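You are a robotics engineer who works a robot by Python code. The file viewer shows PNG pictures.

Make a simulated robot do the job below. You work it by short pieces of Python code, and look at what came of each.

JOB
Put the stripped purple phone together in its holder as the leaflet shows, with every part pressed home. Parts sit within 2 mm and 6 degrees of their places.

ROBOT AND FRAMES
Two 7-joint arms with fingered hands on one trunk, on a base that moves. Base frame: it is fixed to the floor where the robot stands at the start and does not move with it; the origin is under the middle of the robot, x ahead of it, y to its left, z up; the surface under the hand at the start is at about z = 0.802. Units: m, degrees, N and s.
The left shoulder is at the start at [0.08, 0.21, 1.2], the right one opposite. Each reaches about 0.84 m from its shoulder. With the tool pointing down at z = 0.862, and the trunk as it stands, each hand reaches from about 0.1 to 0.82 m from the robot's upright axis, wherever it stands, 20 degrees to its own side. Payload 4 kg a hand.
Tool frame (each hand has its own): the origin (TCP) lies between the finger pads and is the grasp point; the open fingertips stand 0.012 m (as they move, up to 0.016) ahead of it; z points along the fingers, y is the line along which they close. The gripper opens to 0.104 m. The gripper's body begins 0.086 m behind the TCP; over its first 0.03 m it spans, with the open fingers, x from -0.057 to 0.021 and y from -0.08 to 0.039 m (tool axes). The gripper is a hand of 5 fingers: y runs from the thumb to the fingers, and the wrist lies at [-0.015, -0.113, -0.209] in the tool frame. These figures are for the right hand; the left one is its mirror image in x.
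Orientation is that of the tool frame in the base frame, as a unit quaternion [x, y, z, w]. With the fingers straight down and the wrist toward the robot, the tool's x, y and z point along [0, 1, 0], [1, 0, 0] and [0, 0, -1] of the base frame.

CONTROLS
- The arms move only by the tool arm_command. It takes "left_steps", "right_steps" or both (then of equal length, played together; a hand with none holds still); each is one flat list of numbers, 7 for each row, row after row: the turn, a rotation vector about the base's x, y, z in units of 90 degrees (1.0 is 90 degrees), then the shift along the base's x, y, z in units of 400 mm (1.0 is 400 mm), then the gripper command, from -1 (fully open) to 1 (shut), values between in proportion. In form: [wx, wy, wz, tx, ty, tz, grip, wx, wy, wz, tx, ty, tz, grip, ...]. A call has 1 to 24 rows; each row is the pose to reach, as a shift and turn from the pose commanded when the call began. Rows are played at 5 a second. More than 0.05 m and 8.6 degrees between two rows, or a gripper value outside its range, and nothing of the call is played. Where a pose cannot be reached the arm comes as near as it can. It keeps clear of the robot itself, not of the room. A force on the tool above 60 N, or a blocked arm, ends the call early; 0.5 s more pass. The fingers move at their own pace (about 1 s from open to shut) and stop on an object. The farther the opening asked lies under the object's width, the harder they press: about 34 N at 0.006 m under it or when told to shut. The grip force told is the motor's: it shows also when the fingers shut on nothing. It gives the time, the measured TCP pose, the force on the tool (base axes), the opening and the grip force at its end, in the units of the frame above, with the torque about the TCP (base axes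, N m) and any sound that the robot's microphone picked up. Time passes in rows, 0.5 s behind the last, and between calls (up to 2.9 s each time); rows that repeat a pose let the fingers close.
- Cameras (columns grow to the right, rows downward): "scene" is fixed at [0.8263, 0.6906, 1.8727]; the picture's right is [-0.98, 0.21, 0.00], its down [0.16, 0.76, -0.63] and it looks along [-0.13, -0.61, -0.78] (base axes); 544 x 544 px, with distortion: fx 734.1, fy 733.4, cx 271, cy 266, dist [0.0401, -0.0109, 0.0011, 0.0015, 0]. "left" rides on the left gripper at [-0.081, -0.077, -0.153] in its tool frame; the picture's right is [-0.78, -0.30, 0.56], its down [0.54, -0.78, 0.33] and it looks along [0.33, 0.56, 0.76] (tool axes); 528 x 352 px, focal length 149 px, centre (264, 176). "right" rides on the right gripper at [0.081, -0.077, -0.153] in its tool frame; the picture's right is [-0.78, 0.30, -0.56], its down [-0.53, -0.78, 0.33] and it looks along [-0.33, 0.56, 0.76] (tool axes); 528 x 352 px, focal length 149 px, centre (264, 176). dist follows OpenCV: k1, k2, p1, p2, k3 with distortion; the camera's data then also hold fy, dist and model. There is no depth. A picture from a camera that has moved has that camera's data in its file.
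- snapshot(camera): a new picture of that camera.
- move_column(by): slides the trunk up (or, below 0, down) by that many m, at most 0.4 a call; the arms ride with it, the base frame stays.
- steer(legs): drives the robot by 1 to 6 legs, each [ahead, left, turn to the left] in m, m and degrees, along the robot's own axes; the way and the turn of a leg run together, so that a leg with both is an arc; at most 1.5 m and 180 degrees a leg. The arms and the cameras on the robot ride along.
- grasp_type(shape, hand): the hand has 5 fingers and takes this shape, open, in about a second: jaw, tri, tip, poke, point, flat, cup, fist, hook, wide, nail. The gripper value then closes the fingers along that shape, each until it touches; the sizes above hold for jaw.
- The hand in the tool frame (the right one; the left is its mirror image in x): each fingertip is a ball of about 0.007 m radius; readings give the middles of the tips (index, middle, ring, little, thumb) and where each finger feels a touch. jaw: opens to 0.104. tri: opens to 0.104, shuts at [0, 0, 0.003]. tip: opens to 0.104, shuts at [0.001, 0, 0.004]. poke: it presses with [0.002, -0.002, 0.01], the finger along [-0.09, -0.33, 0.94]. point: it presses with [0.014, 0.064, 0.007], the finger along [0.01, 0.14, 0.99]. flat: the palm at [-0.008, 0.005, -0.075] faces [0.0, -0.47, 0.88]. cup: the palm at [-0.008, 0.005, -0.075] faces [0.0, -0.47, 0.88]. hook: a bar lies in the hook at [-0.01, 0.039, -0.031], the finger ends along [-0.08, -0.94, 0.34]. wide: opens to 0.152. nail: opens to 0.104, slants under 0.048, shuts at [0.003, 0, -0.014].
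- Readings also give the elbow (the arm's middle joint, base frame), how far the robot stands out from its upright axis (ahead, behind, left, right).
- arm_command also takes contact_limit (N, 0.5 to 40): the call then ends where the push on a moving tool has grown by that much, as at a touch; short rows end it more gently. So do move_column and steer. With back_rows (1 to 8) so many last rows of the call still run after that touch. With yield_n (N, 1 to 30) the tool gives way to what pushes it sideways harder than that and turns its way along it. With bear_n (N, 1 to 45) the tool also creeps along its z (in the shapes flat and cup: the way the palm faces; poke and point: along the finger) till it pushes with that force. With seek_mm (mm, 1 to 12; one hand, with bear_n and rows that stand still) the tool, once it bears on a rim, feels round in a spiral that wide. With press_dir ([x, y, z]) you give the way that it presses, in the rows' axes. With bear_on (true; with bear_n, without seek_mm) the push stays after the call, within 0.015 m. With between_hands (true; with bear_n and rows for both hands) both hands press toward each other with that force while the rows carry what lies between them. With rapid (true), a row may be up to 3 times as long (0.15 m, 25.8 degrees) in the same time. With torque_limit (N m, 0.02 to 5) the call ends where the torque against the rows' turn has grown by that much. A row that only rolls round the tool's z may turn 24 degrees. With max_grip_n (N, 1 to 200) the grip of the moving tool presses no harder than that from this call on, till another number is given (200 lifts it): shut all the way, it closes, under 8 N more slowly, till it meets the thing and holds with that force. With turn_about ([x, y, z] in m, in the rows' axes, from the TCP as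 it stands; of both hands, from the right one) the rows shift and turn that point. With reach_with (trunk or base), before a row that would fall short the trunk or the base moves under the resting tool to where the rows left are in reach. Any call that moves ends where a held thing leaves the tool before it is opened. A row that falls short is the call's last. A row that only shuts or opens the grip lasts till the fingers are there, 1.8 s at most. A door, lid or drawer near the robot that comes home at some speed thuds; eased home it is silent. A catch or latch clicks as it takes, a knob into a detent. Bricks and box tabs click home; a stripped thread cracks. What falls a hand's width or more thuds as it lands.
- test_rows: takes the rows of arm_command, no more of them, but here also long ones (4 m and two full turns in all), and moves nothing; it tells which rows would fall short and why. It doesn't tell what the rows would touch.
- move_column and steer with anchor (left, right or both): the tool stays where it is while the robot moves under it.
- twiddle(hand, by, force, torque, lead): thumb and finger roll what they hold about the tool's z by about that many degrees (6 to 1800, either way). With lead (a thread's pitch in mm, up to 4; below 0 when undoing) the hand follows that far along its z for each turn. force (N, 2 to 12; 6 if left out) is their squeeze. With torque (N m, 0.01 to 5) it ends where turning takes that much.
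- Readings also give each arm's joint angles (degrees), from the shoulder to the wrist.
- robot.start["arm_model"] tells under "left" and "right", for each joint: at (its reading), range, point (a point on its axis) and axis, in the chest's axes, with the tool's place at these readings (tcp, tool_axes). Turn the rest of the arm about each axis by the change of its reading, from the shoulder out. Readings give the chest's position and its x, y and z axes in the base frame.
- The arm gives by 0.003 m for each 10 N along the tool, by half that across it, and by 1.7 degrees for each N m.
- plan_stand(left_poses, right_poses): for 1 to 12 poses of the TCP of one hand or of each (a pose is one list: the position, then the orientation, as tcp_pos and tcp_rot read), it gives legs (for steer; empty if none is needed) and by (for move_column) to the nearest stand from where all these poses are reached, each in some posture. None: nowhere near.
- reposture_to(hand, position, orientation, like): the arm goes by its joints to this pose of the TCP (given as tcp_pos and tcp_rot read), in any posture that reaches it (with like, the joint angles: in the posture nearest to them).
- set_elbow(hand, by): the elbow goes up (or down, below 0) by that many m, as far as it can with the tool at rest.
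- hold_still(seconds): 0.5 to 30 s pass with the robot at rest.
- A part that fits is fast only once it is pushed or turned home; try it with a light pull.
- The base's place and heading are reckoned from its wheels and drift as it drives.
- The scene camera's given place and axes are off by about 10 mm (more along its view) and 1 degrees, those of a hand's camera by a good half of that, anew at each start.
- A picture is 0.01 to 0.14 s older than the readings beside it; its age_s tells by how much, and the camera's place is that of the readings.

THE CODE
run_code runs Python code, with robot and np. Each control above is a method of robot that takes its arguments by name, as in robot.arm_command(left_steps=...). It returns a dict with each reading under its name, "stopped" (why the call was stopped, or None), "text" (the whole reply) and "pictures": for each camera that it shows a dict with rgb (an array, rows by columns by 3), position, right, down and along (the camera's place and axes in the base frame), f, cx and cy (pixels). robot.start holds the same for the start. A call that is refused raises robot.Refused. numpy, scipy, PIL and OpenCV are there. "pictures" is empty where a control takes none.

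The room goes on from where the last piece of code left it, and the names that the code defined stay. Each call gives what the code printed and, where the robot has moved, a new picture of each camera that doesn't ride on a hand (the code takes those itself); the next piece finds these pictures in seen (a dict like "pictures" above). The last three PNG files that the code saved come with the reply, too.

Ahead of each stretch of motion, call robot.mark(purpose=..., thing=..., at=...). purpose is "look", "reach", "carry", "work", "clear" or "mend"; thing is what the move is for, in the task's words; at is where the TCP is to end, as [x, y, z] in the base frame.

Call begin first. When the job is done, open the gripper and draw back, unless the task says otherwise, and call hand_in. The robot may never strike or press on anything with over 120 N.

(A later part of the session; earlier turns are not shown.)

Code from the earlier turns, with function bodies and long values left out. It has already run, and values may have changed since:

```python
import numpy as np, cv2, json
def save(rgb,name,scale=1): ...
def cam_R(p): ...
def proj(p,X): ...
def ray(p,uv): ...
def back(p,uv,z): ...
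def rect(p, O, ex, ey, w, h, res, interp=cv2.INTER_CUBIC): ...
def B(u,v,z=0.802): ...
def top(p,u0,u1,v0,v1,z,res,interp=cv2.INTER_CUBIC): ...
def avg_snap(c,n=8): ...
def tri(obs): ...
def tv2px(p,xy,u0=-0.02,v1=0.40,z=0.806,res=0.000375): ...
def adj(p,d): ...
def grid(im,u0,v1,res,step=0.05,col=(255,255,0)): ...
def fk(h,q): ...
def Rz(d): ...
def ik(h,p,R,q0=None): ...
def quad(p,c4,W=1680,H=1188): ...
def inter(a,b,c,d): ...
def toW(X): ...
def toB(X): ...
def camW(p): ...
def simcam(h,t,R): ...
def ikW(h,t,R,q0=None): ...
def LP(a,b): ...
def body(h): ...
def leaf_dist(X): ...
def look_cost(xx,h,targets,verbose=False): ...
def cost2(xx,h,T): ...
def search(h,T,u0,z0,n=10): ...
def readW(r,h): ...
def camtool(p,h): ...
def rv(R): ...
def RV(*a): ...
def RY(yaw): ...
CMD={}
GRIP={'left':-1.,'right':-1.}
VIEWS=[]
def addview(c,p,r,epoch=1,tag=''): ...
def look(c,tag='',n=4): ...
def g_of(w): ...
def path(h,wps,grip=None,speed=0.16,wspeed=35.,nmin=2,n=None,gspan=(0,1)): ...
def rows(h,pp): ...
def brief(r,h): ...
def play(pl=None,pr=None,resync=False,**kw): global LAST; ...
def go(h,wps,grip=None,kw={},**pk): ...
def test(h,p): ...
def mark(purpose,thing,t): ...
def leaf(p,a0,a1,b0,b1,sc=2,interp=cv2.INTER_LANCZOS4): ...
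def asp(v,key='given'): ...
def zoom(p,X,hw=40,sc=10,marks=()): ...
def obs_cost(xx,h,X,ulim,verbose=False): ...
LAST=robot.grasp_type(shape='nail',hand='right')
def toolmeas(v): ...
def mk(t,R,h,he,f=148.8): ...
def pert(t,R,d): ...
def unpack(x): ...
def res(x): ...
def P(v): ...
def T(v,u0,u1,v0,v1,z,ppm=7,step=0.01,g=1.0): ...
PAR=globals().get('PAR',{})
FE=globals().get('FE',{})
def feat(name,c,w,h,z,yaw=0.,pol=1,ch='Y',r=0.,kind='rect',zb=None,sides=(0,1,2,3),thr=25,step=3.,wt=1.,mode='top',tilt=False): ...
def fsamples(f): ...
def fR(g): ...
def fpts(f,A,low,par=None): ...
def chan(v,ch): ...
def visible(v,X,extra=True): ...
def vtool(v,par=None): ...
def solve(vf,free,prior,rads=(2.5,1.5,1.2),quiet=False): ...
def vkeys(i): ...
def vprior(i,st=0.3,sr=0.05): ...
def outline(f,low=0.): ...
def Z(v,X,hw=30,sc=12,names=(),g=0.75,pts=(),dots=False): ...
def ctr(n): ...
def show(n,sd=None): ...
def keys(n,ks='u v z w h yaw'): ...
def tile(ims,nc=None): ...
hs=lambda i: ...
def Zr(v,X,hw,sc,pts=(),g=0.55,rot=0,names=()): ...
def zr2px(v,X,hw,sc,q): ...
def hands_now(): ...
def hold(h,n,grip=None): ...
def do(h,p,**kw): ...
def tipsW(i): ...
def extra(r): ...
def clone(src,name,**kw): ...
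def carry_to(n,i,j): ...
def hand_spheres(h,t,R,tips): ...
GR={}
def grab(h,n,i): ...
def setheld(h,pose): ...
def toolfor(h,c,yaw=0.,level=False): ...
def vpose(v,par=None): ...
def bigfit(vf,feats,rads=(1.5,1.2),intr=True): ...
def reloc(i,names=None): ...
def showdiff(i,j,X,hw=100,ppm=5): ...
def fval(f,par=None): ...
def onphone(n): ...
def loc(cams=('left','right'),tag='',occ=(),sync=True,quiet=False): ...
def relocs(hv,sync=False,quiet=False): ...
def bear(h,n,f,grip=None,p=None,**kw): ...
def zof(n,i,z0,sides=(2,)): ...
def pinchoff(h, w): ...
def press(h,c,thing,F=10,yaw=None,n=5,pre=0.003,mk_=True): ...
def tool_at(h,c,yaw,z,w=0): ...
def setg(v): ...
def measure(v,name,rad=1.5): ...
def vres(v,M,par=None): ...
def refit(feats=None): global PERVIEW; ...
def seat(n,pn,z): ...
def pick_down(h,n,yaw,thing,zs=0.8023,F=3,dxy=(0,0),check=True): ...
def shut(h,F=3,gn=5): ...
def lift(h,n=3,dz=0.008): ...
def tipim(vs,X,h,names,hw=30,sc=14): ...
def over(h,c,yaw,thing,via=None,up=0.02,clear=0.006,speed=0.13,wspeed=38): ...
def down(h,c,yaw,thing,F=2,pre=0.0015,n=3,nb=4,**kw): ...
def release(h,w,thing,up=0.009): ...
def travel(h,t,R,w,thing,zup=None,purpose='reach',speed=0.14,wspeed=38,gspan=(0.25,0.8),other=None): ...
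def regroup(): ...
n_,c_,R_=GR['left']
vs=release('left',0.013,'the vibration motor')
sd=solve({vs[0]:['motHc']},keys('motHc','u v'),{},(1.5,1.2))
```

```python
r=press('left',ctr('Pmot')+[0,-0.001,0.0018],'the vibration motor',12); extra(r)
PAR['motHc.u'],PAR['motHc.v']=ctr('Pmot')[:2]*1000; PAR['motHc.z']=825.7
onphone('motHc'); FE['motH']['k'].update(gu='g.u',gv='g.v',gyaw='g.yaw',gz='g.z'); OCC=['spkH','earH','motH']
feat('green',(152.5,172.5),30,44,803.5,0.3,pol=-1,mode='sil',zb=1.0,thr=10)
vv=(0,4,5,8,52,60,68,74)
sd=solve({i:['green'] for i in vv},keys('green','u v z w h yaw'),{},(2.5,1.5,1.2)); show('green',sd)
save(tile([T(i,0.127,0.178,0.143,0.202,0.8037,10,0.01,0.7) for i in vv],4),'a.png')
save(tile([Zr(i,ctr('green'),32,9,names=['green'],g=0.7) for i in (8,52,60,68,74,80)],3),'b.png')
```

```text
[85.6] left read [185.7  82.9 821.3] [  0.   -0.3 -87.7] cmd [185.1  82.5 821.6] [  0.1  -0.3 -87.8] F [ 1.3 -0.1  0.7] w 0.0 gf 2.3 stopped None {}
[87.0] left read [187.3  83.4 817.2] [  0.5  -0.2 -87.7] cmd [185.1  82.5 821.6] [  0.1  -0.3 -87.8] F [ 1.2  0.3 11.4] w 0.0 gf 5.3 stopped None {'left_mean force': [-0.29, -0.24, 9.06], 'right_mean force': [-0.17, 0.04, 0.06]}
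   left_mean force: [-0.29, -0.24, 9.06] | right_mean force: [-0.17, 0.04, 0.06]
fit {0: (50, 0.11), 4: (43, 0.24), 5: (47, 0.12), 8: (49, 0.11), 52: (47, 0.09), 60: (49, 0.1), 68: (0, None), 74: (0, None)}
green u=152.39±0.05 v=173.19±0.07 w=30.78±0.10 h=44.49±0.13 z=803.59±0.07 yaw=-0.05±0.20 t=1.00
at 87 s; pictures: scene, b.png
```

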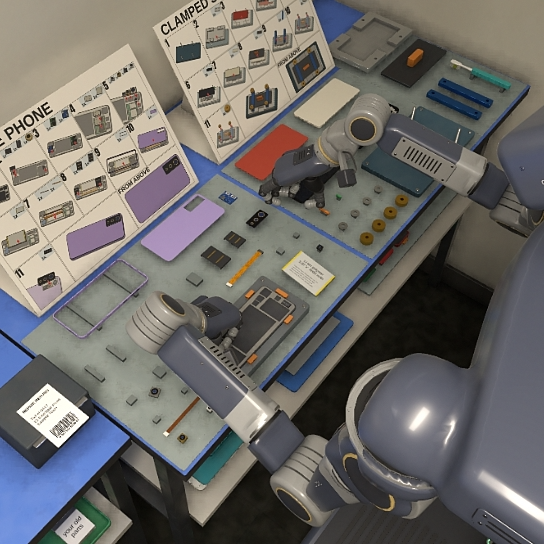

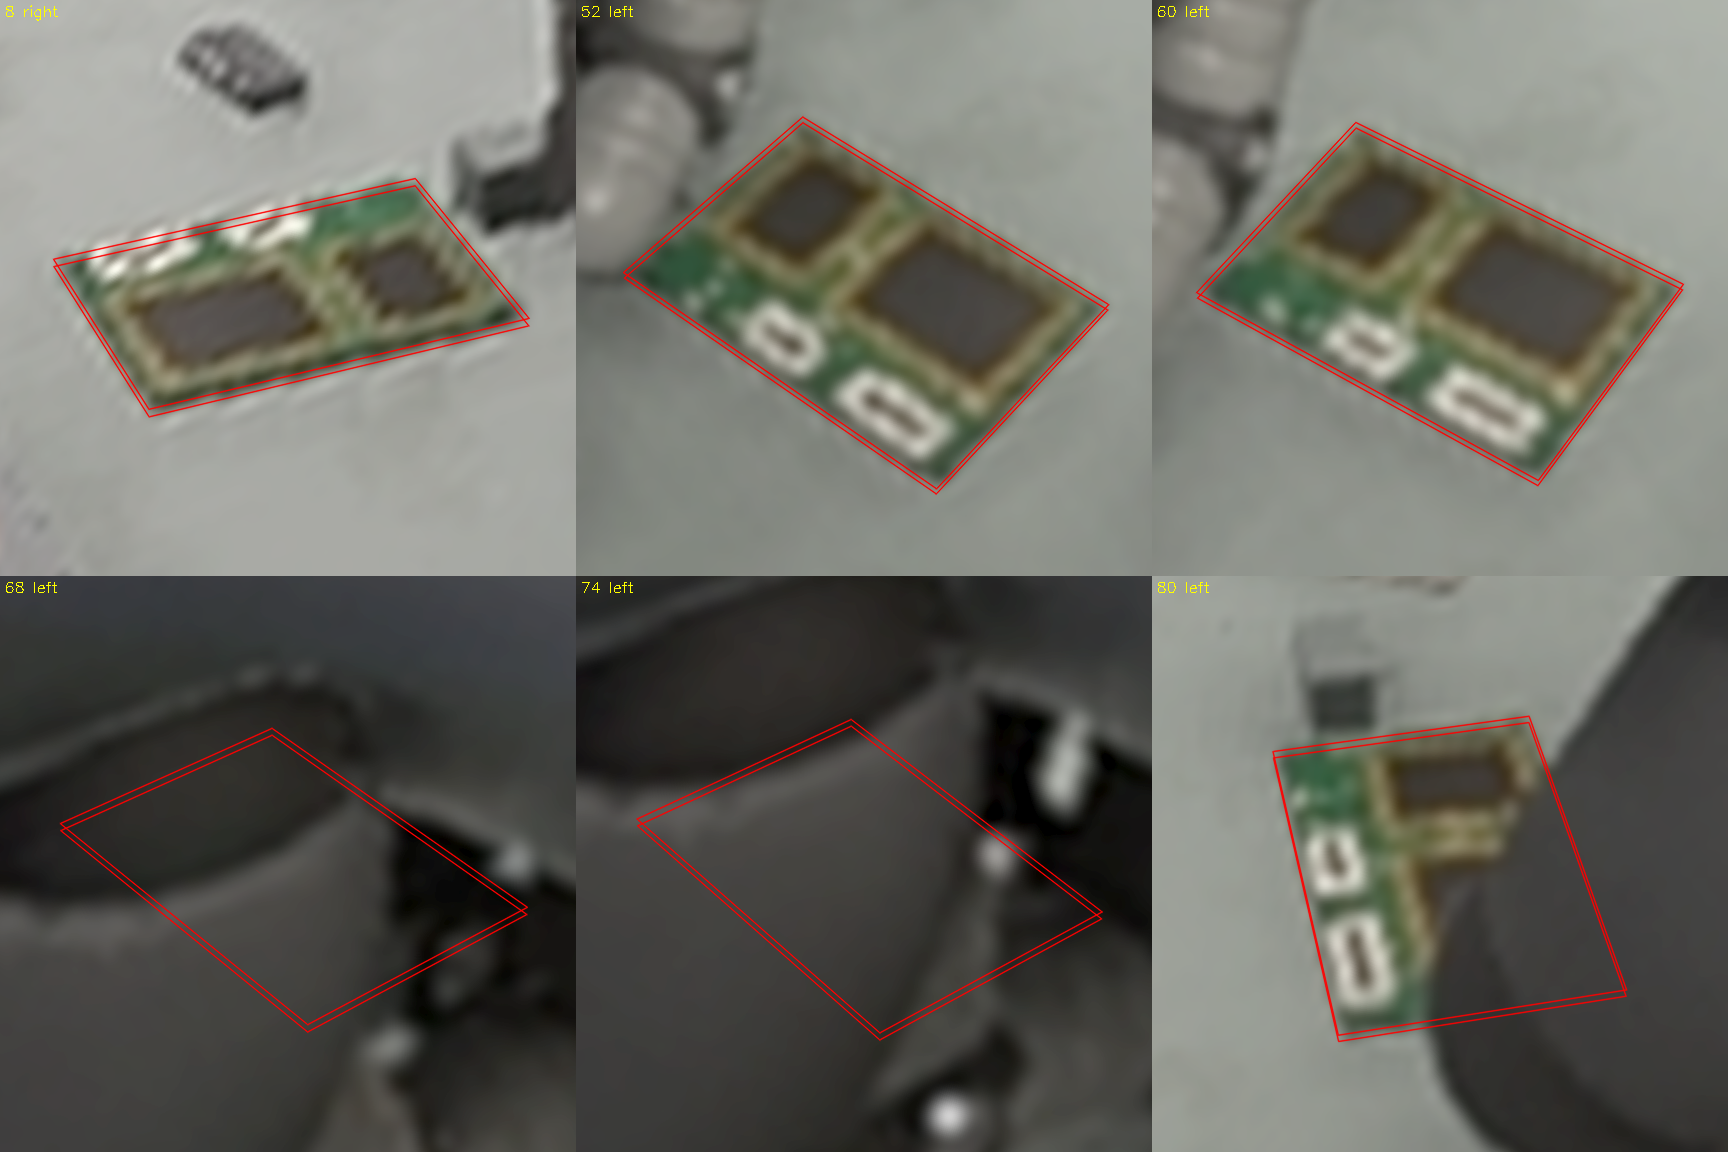

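```python
PAR['green.w'],PAR['green.h']=30.4,44.3
t,R=tool_at('left',ctr('green'),-90,0.811)
r=travel('left',t,R,0.040,'the main board',zup=0.842,gspan=(0.3,0.9))
vs=loc(tag='green_hover')
sd=solve({i:['green'] for i in (52,60,vs[0])},keys('green','u v yaw'),{},(2,1.2)); show('green',sd)
save(tile(tipim(vs[:1],ctr('green'),'left',['green'],40,10)+[Z(vs[1],ctr('Pmot'),25,16,['Pmot','motH'],g=0.7)]),'a.png')
save(tile([T(i,0.130,0.175,0.147,0.200,0.8042,12,0.01,0.7) for i in (4,60,vs[0])]),'b.png')
```

```text
[88.5] left read [152.4 175.3 810.7] [ -0.4   0.4 -89.6] cmd [153.2 175.4 811. ] [  0.   0. -90.] F [-0.   0.1  0.2] w 0.0396 gf 0.0 stopped None {}
view 82 left: tool [152.75 175.64 809.72] [ -0.24   0.28 -89.67] minus cmd [-0.43  0.25 -1.28] d [-0.65 -0.08 -0.84 -0.04 -0.05 -0.01] n 550 res 0.08
view 83 right: tool [478.87 159.62 868.06] [-0.21  0.12 32.97] minus cmd [-0.15 -0.07  0.2 ] d [-0.21 -0.22 -0.29 -0.03 -0.02 -0.02] n 565 res 0.06
phone shift [ 0.14 -0.16 -0.17]
fit {52: (47, 0.12), 60: (49, 0.13), 82: (39, 0.2)}
green u=152.39±0.06 v=173.13±0.07 w=30.40 h=44.30 z=803.59 yaw=-0.14±0.22 t=1.00
at 88 s; pictures: scene, a.png, b.png
```

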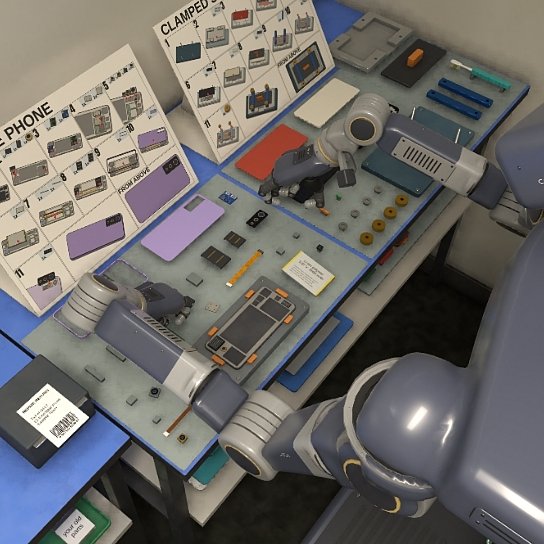

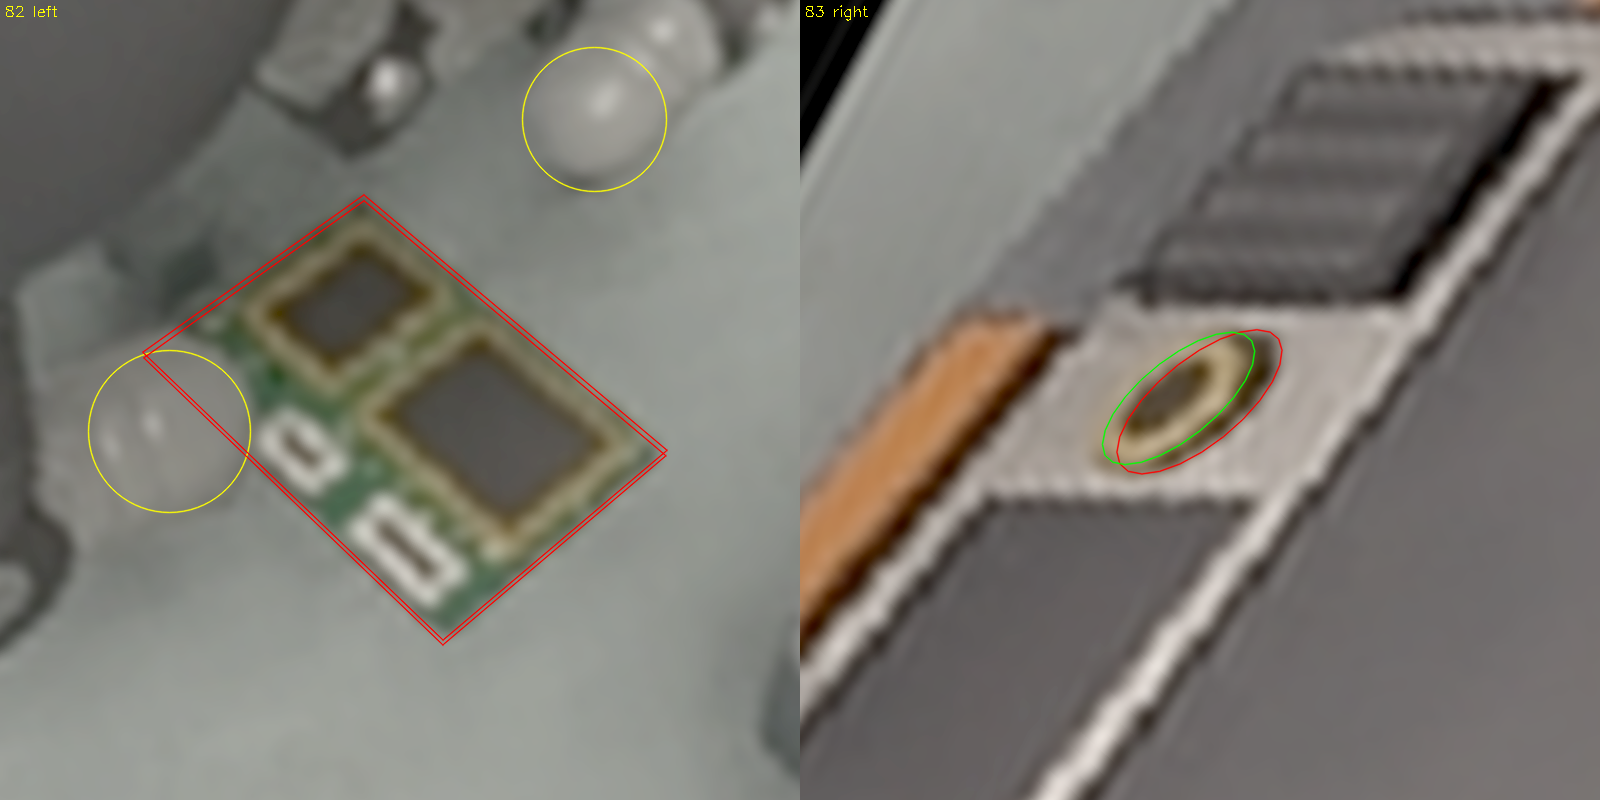

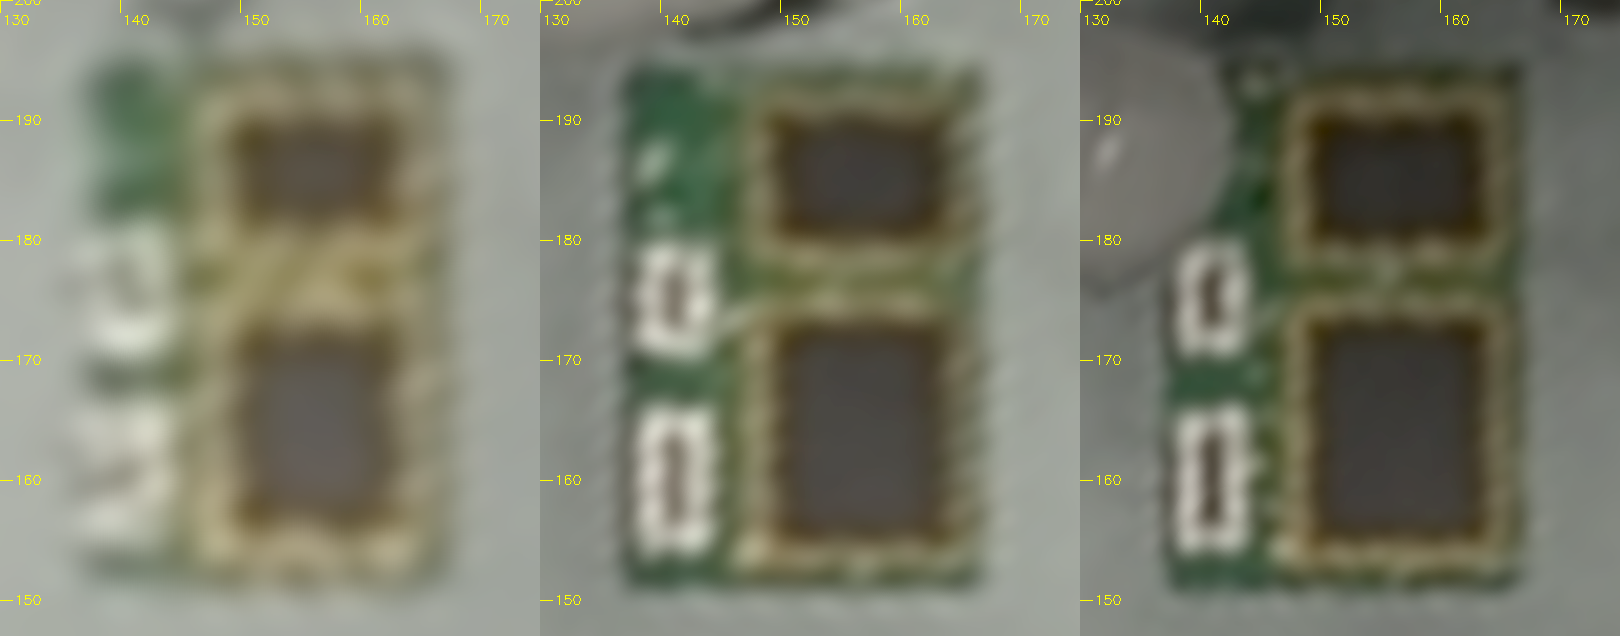

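```python
_fval=fval
def fval(f,par=None):
    if 'parent' not in f: return _fval(f,par)
    par=par or PAR; gp=fval(FE[f['parent']],par); g={k:par[v] for k,v in f['k'].items() if not k.startswith('p_')}
    c=np.array([gp['u'],gp['v'],gp['z']])+fR(gp)@np.array([g['u'],g['v'],g['z']])
    g['u'],g['v'],g['z']=c; g['yaw']+=gp['yaw']; g['rx']=gp['rx']; g['ry']=gp['ry']; return g
def sub(name,parent,c,w,h,dz,**kw):
    f=feat(name,c,w,h,dz,0.,**kw); attach(name,parent); return f
def attach(name,parent):
    f=FE[name]; f['parent']=parent
    for k in [k for k in f['k'] if k.startswith('p_')]: del f['k'][k]
    for k,v in FE[parent]['k'].items(): f['k']['p_'+k]=v
sub('gA','green',(3.9,12.1),14.5,11.5,0.8,pol=-1,thr=12,step=2)
sub('gB','green',(3.9,-9.1),14.5,18.5,0.8,pol=-1,thr=12,step=2)
sub('gS1','green',(-11.3,2.1),6,9.3,1.2,pol=1,thr=25,step=2)
sub('gS2','green',(-11.3,-13.1),6,12.3,1.2,pol=1,thr=25,step=2)
GS=['gA','gB','gS1','gS2']
sd=solve({i:['green']+GS for i in (0,4,5,8,52,60,80,82)},sum([keys(n,'u v z w h') for n in GS],[]),{},(1.5,1.2))
for n in GS: print(n,[round(PAR[k],2) for k in keys(n,'u v z w h')],round(sd[n+'.z'],2))
vs=pick_down('left','green',-90,'the main board')
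save(tile(tipim(vs[:1],ctr('green'),'left',['green']+GS,40,12)),'a.png')
```

```text
fit {0: (124, 0.11), 4: (114, 0.15), 5: (126, 0.1), 8: (122, 0.09), 52: (119, 0.1), 60: (119, 0.12), 80: (39, 0.16), 82: (119, 0.1)}
gA [np.float64(3.92), np.float64(12.0), np.float64(0.85), np.float64(14.87), np.float64(10.87)] 0.15
gB [np.float64(3.96), np.float64(-8.99), np.float64(0.86), np.float64(14.92), np.float64(18.97)] 0.11
gS1 [np.float64(-11.35), np.float64(2.01), np.float64(0.86), np.float64(5.39), np.float64(9.26)] 0.18
gS2 [np.float64(-11.4), np.float64(-13.19), np.float64(1.07), np.float64(5.54), np.float64(11.64)] 0.16
[90.2] left read [153.7 175.7 796.2] [  0.5   0.3 -90.2] cmd [153.2 175.3 800. ] [ -0.  -0. -90.] F [ 0.4 -0.6  2.6] w 0.0406 gf 0.0 stopped None {'left_mean force': [-0.4, 0.03, 2.16], 'left_touch': [[-0.0046, 0.0248, -0.0072], None, None, None, None], 'right_mean force': [-0.06, -0.13, -0.06]}
view 84 left: tool [153.88 175.23 795.03] [  0.37   0.27 -90.21] minus cmd [ 0.68 -0.1  -0.37] d [ 0.08 -0.28 -0.57 -0.04  0.02  0.09] n 540 res 0.09
view 85 right: tool [479.   159.55 867.86] [-0.23  0.13 32.97] minus cmd [ 0.13 -0.06 -0.21] d [-0.19 -0.27 -0.28 -0.04 -0.02 -0.03] n 570 res 0.07
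phone shift [ 0.16 -0.17 -0.17]
part in tool frame [-2.  -1.5 -8.6] tips [-0.0014, 0.0265, -0.014] [-0.0014, -0.028, -0.0153]
at 90 s; pictures: scene, a.png
```

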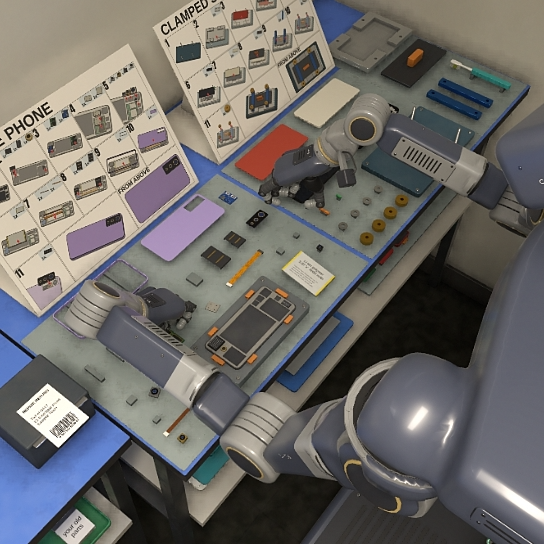

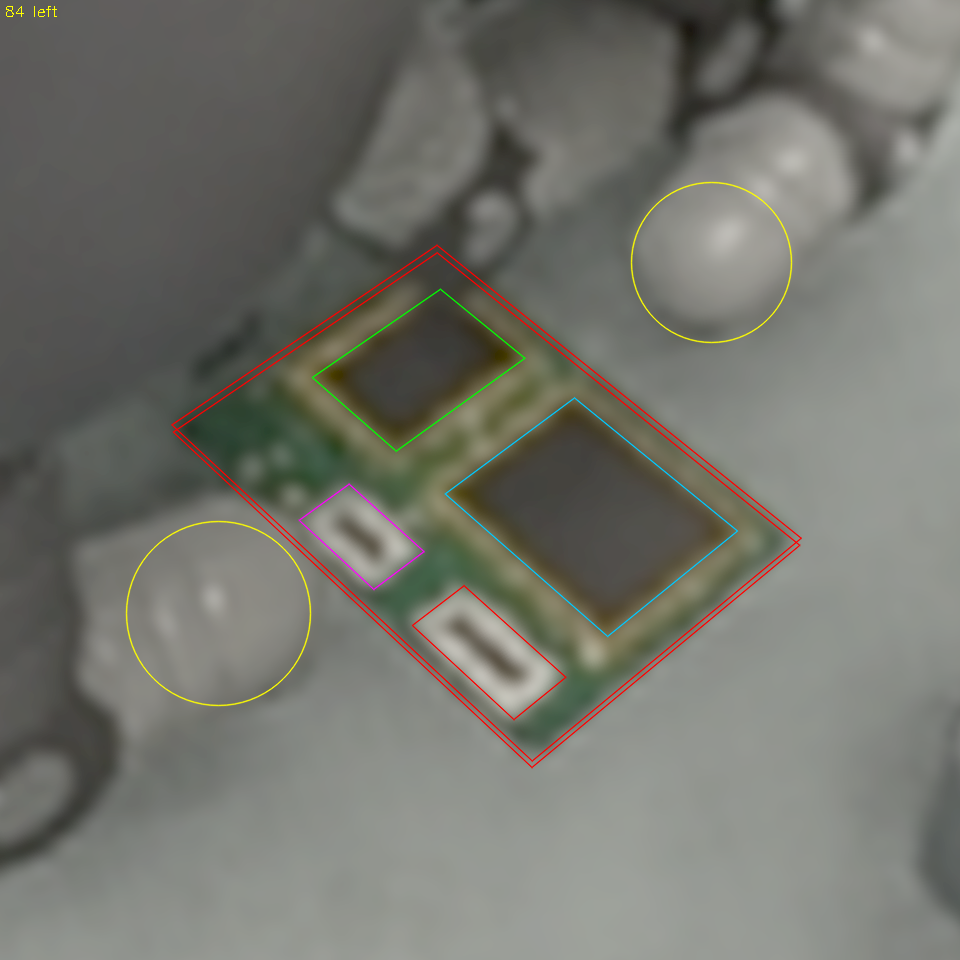

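```python
mark('reach','the main board',CMD['left'][0])
shut('left',3)
v0=loc(tag='green_shut',sync=False)
clone('green','greenH')
for n in GS: attach(n,'greenH')
sd=solve({i:['greenH']+GS for i in v0},keys('greenH','u v z yaw rx ry'),{'greenH.z':(803.6,1),'greenH.rx':(0,2),'greenH.ry':(0,2)},(3,2,1.2)); show('greenH',sd); grab('left','greenH',v0[0])
save(tile(tipim(v0,ctr('green'),'left',['greenH']+GS,35,12)),'a.png')
```

```text
[91.9] left read [153.4 176.1 796.1] [  0.3   0.4 -90. ] cmd [153.2 175.3 795.4] [ -0.  -0. -90.] F [-1.3  1.   2.3] w 0.0253 gf 4.9 stopped None {'left_mean force': [0.17, 0.12, 3.05], 'left_touch': [[-0.0001, 0.015, -0.0082], None, None, None, [0.0002, -0.016, -0.0066]], 'right_mean force': [-0.13, -0.01, -0.21]}
[-0.0029, 0.0187, -0.0142] [-0.0032, -0.0214, -0.0151]
view 86 left: tool [153.57 175.6  794.8 ] [  0.3    0.4  -90.11] minus cmd [ 0.38  0.27 -0.65] d [-0.01 -0.13 -0.81 -0.01 -0.02 -0.04] n 532 res 0.09
view 87 right: tool [478.85 159.73 867.85] [-0.25  0.12 32.98] minus cmd [-0.02  0.12 -0.21] d [-0.22 -0.22 -0.28 -0.06 -0.03 -0.02] n 569 res 0.07
phone shift [ 0.14 -0.16 -0.16]
fit {86: (101, 0.1), 87: (61, 0.09)}
greenH u=153.53±0.07 v=173.07±0.07 w=30.40 h=44.30 z=803.44±0.10 yaw=-0.41±0.28 t=1.00 rx=0.03±0.38 ry=-0.74±0.37
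in hand [-2.47 -0.04 -8.66] yaw 89.7
at 92 s; pictures: scene, a.png
```

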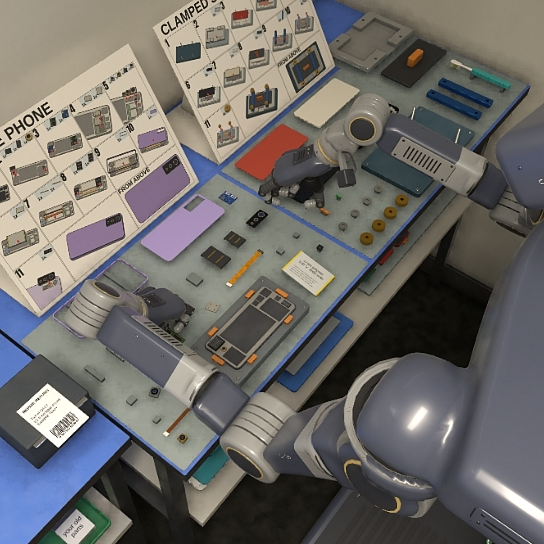

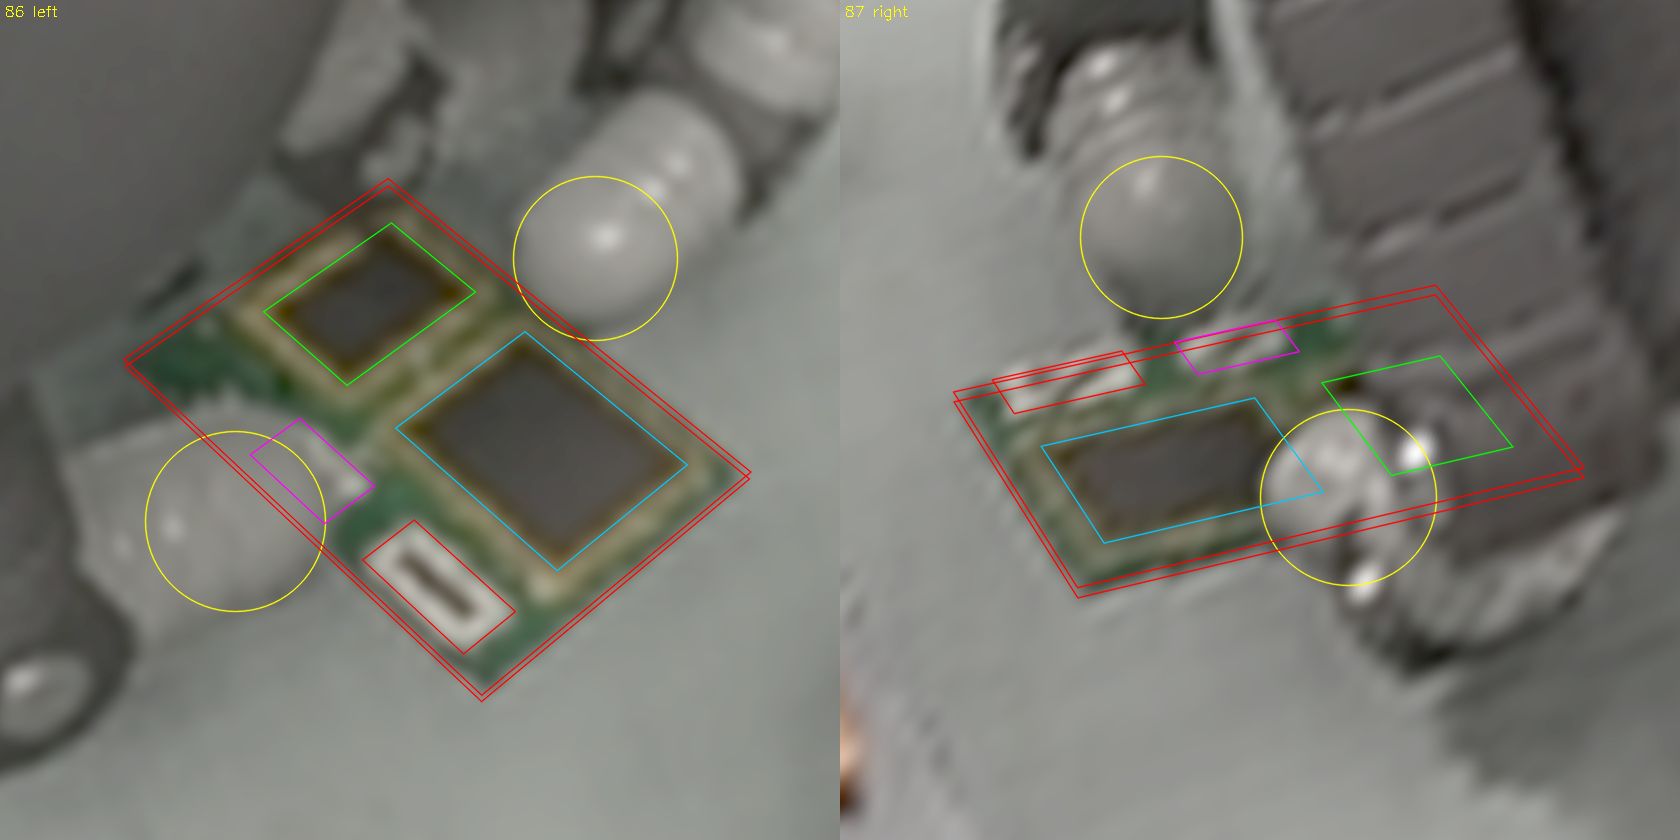

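```python
mark('carry','the main board',CMD['left'][0]+[0,0,0.032])
lift('left',4)
vs=loc(tag='green_lift'); setheld('left',vtool(VIEWS[vs[0]])); show('greenH')
def refit_held(h,vs,names,sz=0.5,st=2.,ks='u v z yaw rx ry',rads=(2.5,1.5,1.2)):
    n=GR[h][0]; g=fval(FE[n]); pr={n+'.z':(g['z'],sz),n+'.rx':(g['rx'],st),n+'.ry':(g['ry'],st)}
    sd=solve({i:names for i in vs},keys(n,ks),pr,rads); show(n,sd); grab(h,n,[i for i in vs if VIEWS[i]['cam']==h][0])
refit_held('left',vs,['greenH']+GS)
im=tipim(vs,ctr('greenH'),'left',['greenH']+GS,35,10)
if LAST['left_gripper_width']>0.02 and abs(PAR['greenH.rx'])<6 and abs(PAR['greenH.ry'])<6:
    vs=over('left',ctr('Pmain')+[0,0,0.0015],fval(FE['Pmain'])['yaw'],'the main board',up=0.012)
    refit_held('left',vs,GS); show('Pmain')
    im+=[Z(i,ctr('Pmain'),35,10,['greenH','Pmain']+GS,g=0.6) for i in vs]
save(tile(im,2),'a.png')
```

```text
[93.2] left read [155.  175.1 826.2] [  0.3   0.4 -90.1] cmd [153.2 175.3 827.4] [ -0.  -0. -90.] F [-0.6  0.5 -0.5] w 0.0246 gf 5.2 stopped None {'left_touch': [[0.002, 0.0138, -0.0083], None, None, None, [0.001, -0.0148, -0.0069]]}
[-0.0018, 0.0189, -0.0143] [-0.0032, -0.0214, -0.0151]
view 88 left: tool [154.53 175.06 825.85] [  0.33   0.33 -90.16] minus cmd [ 1.34 -0.27 -1.6 ] d [-0.41 -0.58 -0.88 -0.05 -0.09 -0.01] n 551 res 0.08
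view 89 right: tool [478.95 159.71 867.91] [-0.23  0.12 32.97] minus cmd [ 0.08  0.09 -0.15] d [-0.26 -0.26 -0.27 -0.04 -0.02 -0.03] n 564 res 0.07
phone shift [ 0.15 -0.16 -0.17]
greenH u=154.48 v=172.53 w=30.40 h=44.30 z=834.49 yaw=-0.45 t=1.00 rx=0.00 ry=-0.81
fit {88: (104, 0.08), 89: (66, 0.1)}
greenH u=154.45±0.06 v=172.83±0.07 w=30.40 h=44.30 z=834.13±0.08 yaw=0.62±0.25 t=1.00 rx=1.50±0.31 ry=-1.07±0.31
in hand [-2.17 -0.08 -8.3 ] yaw 90.78
[95.3] left read [302.   64.7 825.1] [  0.2  -0.2 -90.6] cmd [302.2  64.8 823.3] [ -0.    0.  -90.8] F [-0.1 -0.2 -0.1] w 0.0246 gf 5.0 stopped None {'left_touch': [[0.0025, 0.0141, -0.0078], None, None, None, [0.0013, -0.0152, -0.0072]]}
view 90 left: tool [301.66  64.86 824.15] [  0.15  -0.16 -90.67] minus cmd [-0.59  0.08  0.83] d [ 0.01 -0.23 -0.64  0.02  0.02 -0.01] n 260 res 0.06
view 91 right: tool [479.28 159.69 867.82] [-0.24  0.1  32.98] minus cmd [ 0.33 -0.01 -0.1 ] d [-0.22 -0.32 -0.21 -0.04 -0.06 -0.02] n 263 res 0.07
phone shift [ 0.38 -0.17 -0.19]
greenH u=301.52 v=62.69 w=30.40 h=44.30 z=832.45 yaw=0.11 t=1.00 rx=1.07 ry=-1.26
fit {90: (54, 0.07), 91: (3, 0.22)}
greenH u=301.60±0.15 v=62.69±0.18 w=30.40 h=44.30 z=832.30±0.26 yaw=0.47±0.51 t=1.00 rx=1.56±0.70 ry=-1.54±0.94
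in hand [-2.17 -0.   -8.15] yaw 91.14
Pmain u=302.36 v=62.60 w=30.54 h=44.61 z=824.11 yaw=-0.01 t=0.00
at 95 s; pictures: scene, a.png
```

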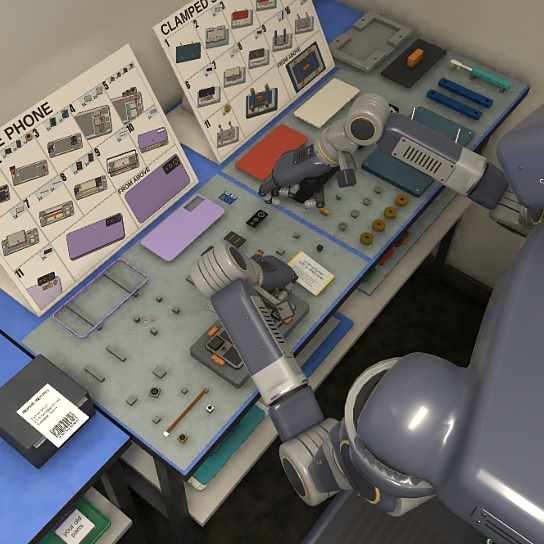

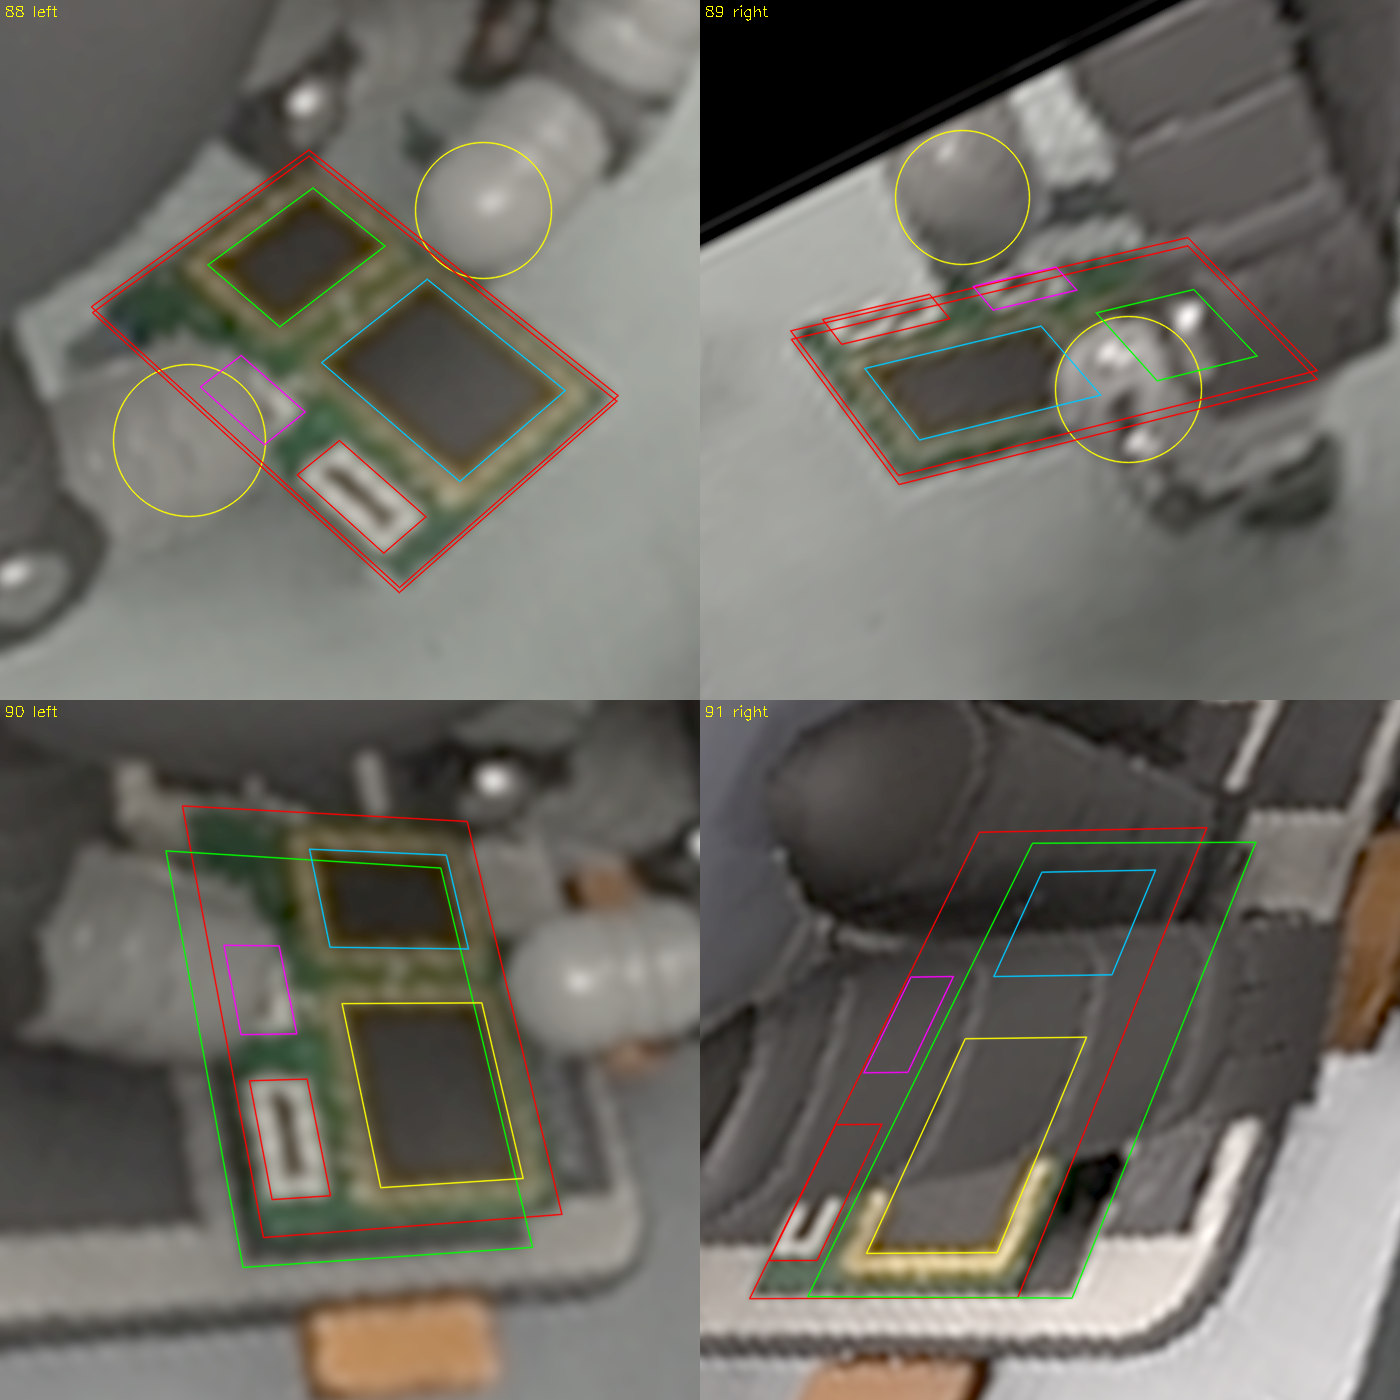

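```python
vs=down('left',ctr('Pmain')+[0,0,0.0015],fval(FE['Pmain'])['yaw'],'the main board',F=2,pre=0.002)
refit_held('left',vs,GS); show('Pmain')
save(tile([Z(i,ctr('Pmain'),32,13,nm,g=0.6) for nm in ([],['greenH','Pmain']+GS) for i in vs],2),'a.png')
```

```text
[96.8] left read [302.4  65.9 819.1] [  0.1  -0.2 -91.1] cmd [302.4  64.8 819.5] [ -0.    0.  -91.2] F [-0.3 -0.8  1.4] w 0.0249 gf 5.1 stopped None {'left_mean force': [-0.08, 0.31, 2.54], 'left_touch': [[0.0008, 0.0149, -0.007], None, None, None, [0.0008, -0.0159, -0.0072]], 'right_mean force': [0.14, 0.0, -0.09]}
[-0.0018, 0.0189, -0.0143] [-0.0032, -0.0214, -0.0151]
view 92 left: tool [302.4   64.79 818.75] [  0.1   -0.28 -91.19] minus cmd [-0.01  0.02 -0.15] d [-0.03 -0.96 -0.07 -0.   -0.04 -0.06] n 249 res 0.06
view 93 right: tool [479.13 159.61 867.77] [-0.23  0.11 32.98] minus cmd [-0.15 -0.08 -0.05] d [-0.23 -0.26 -0.26 -0.04 -0.04 -0.02] n 244 res 0.06
phone shift [ 0.44 -0.15 -0.18]
greenH u=302.32 v=62.64 w=30.40 h=44.30 z=826.90 yaw=-0.08 t=1.00 rx=1.45 ry=-1.58
to go [ 0.05 -0.04 -1.28]
fit {92: (49, 0.05), 93: (7, 0.18)}
greenH u=302.03±0.13 v=62.29±0.13 w=30.40 h=44.30 z=827.30±0.23 yaw=0.31±0.54 t=1.00 rx=1.37±0.67 ry=-2.80±1.11
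in hand [-2.52 -0.28 -8.55] yaw 91.51
Pmain u=302.43 v=62.62 w=30.54 h=44.61 z=824.11 yaw=-0.01 t=0.00
at 97 s; pictures: scene, a.png
```

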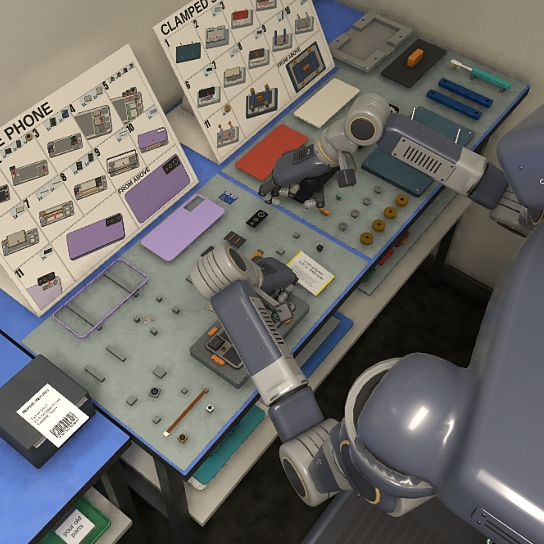

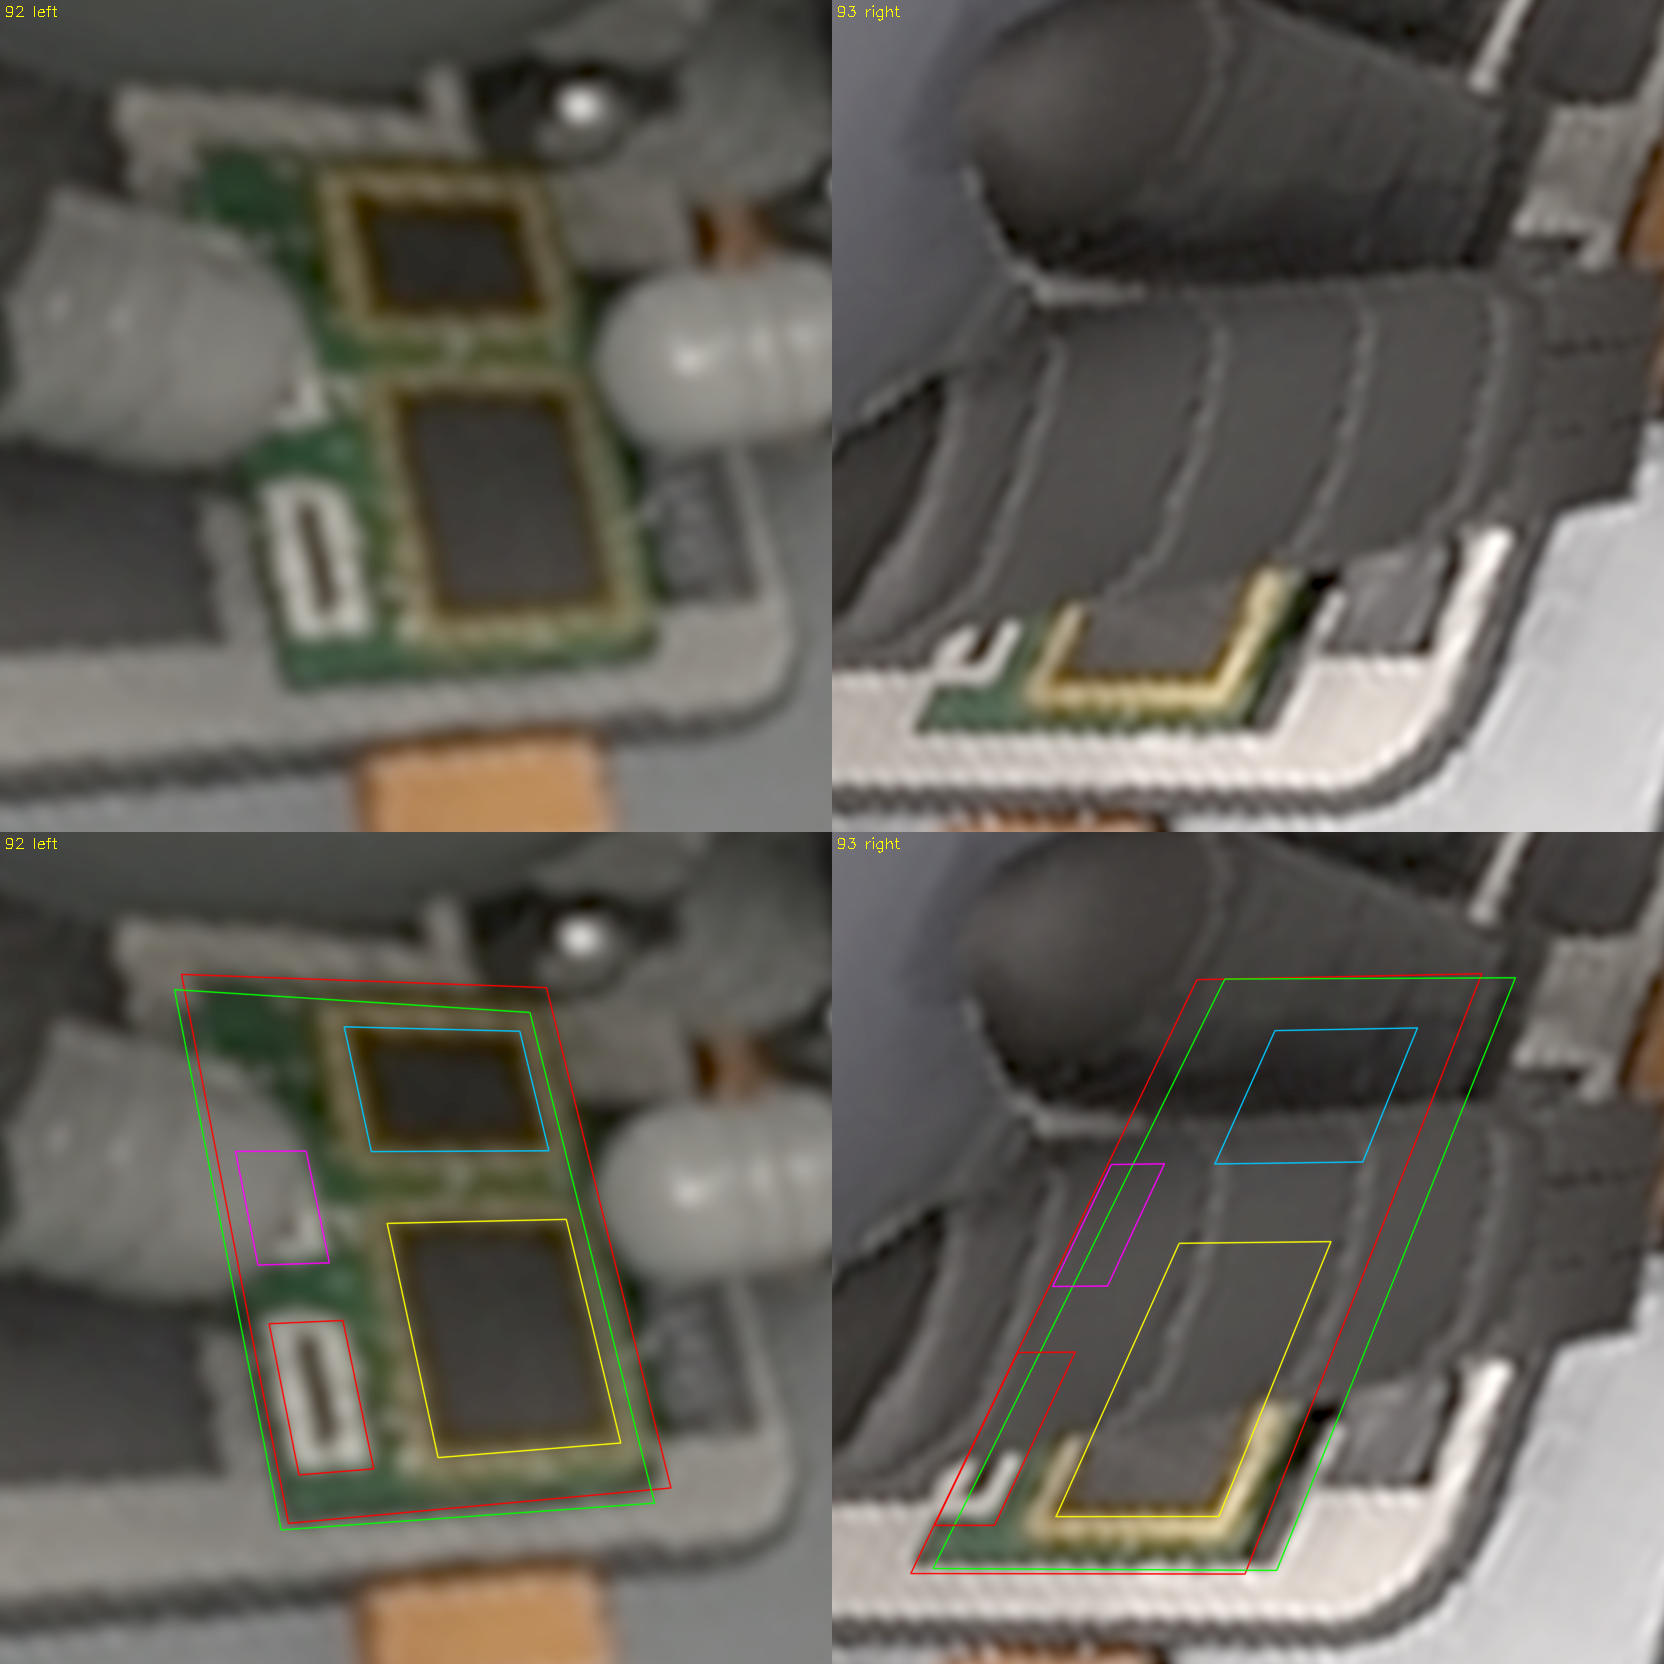

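```python
print(GR['left'][0], CMD['left'][0], GRIP)
for n in ['greenH','Pmain']: show(n)
print({k:round(v,2) for k,v in PAR.items() if k.startswith('g.') or k.startswith('ph.')})
print(FE['greenH'])
print(FE['gA'])
```

```text
greenH [0.302401   0.06479385 0.8189    ] {'left': np.float64(1.0), 'right': np.float64(0.19230769230769207)}
greenH u=302.03 v=62.29 w=30.40 h=44.30 z=827.30 yaw=0.31 t=1.00 rx=1.37 ry=-2.80
Pmain u=302.43 v=62.62 w=30.54 h=44.61 z=824.11 yaw=-0.01 t=0.00
{'ph.z': np.float64(824.11), 'ph.yaw': np.float64(0.18), 'g.u': np.float64(0.44), 'g.v': np.float64(-0.15), 'g.yaw': np.float64(-0.18), 'g.z': 0.0}
{'name': 'greenH', 'pol': -1, 'ch': 'Y', 'r': 0.0, 'kind': 'rect', 'sides': (0, 1, 2, 3), 'thr': 10, 'step': 3.0, 'wt': 1.0, 'mode': 'sil', 'k': {'u': 'greenH.u', 'v': 'greenH.v', 'w': 'greenH.w', 'h': 'greenH.h', 'z': 'greenH.z', 'yaw': 'greenH.yaw', 't': 'greenH.t', 'rx': 'greenH.rx', 'ry': 'greenH.ry'}}
{'name': 'gA', 'pol': -1, 'ch': 'Y', 'r': 0.0, 'kind': 'rect', 'sides': (0, 1, 2, 3), 'thr': 12, 'step': 2, 'wt': 1.0, 'mode': 'top', 'k': {'u': 'gA.u', 'v': 'gA.v', 'w': 'gA.w', 'h': 'gA.h', 'z': 'gA.z', 'yaw': 'gA.yaw', 't': 'gA.t', 'rx': 'gA.rx', 'ry': 'gA.ry', 'p_u': 'greenH.u', 'p_v': 'greenH.v', 'p_w': 'greenH.w', 'p_h': 'greenH.h', 'p_z': 'greenH.z', 'p_yaw': 'greenH.yaw', 'p_t': 'greenH.t', 'p_rx': 'greenH.rx', 'p_ry': 'greenH.ry'}, 'parent': 'greenH'}
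at 97 s; pictures: none, as the robot has not moved
```

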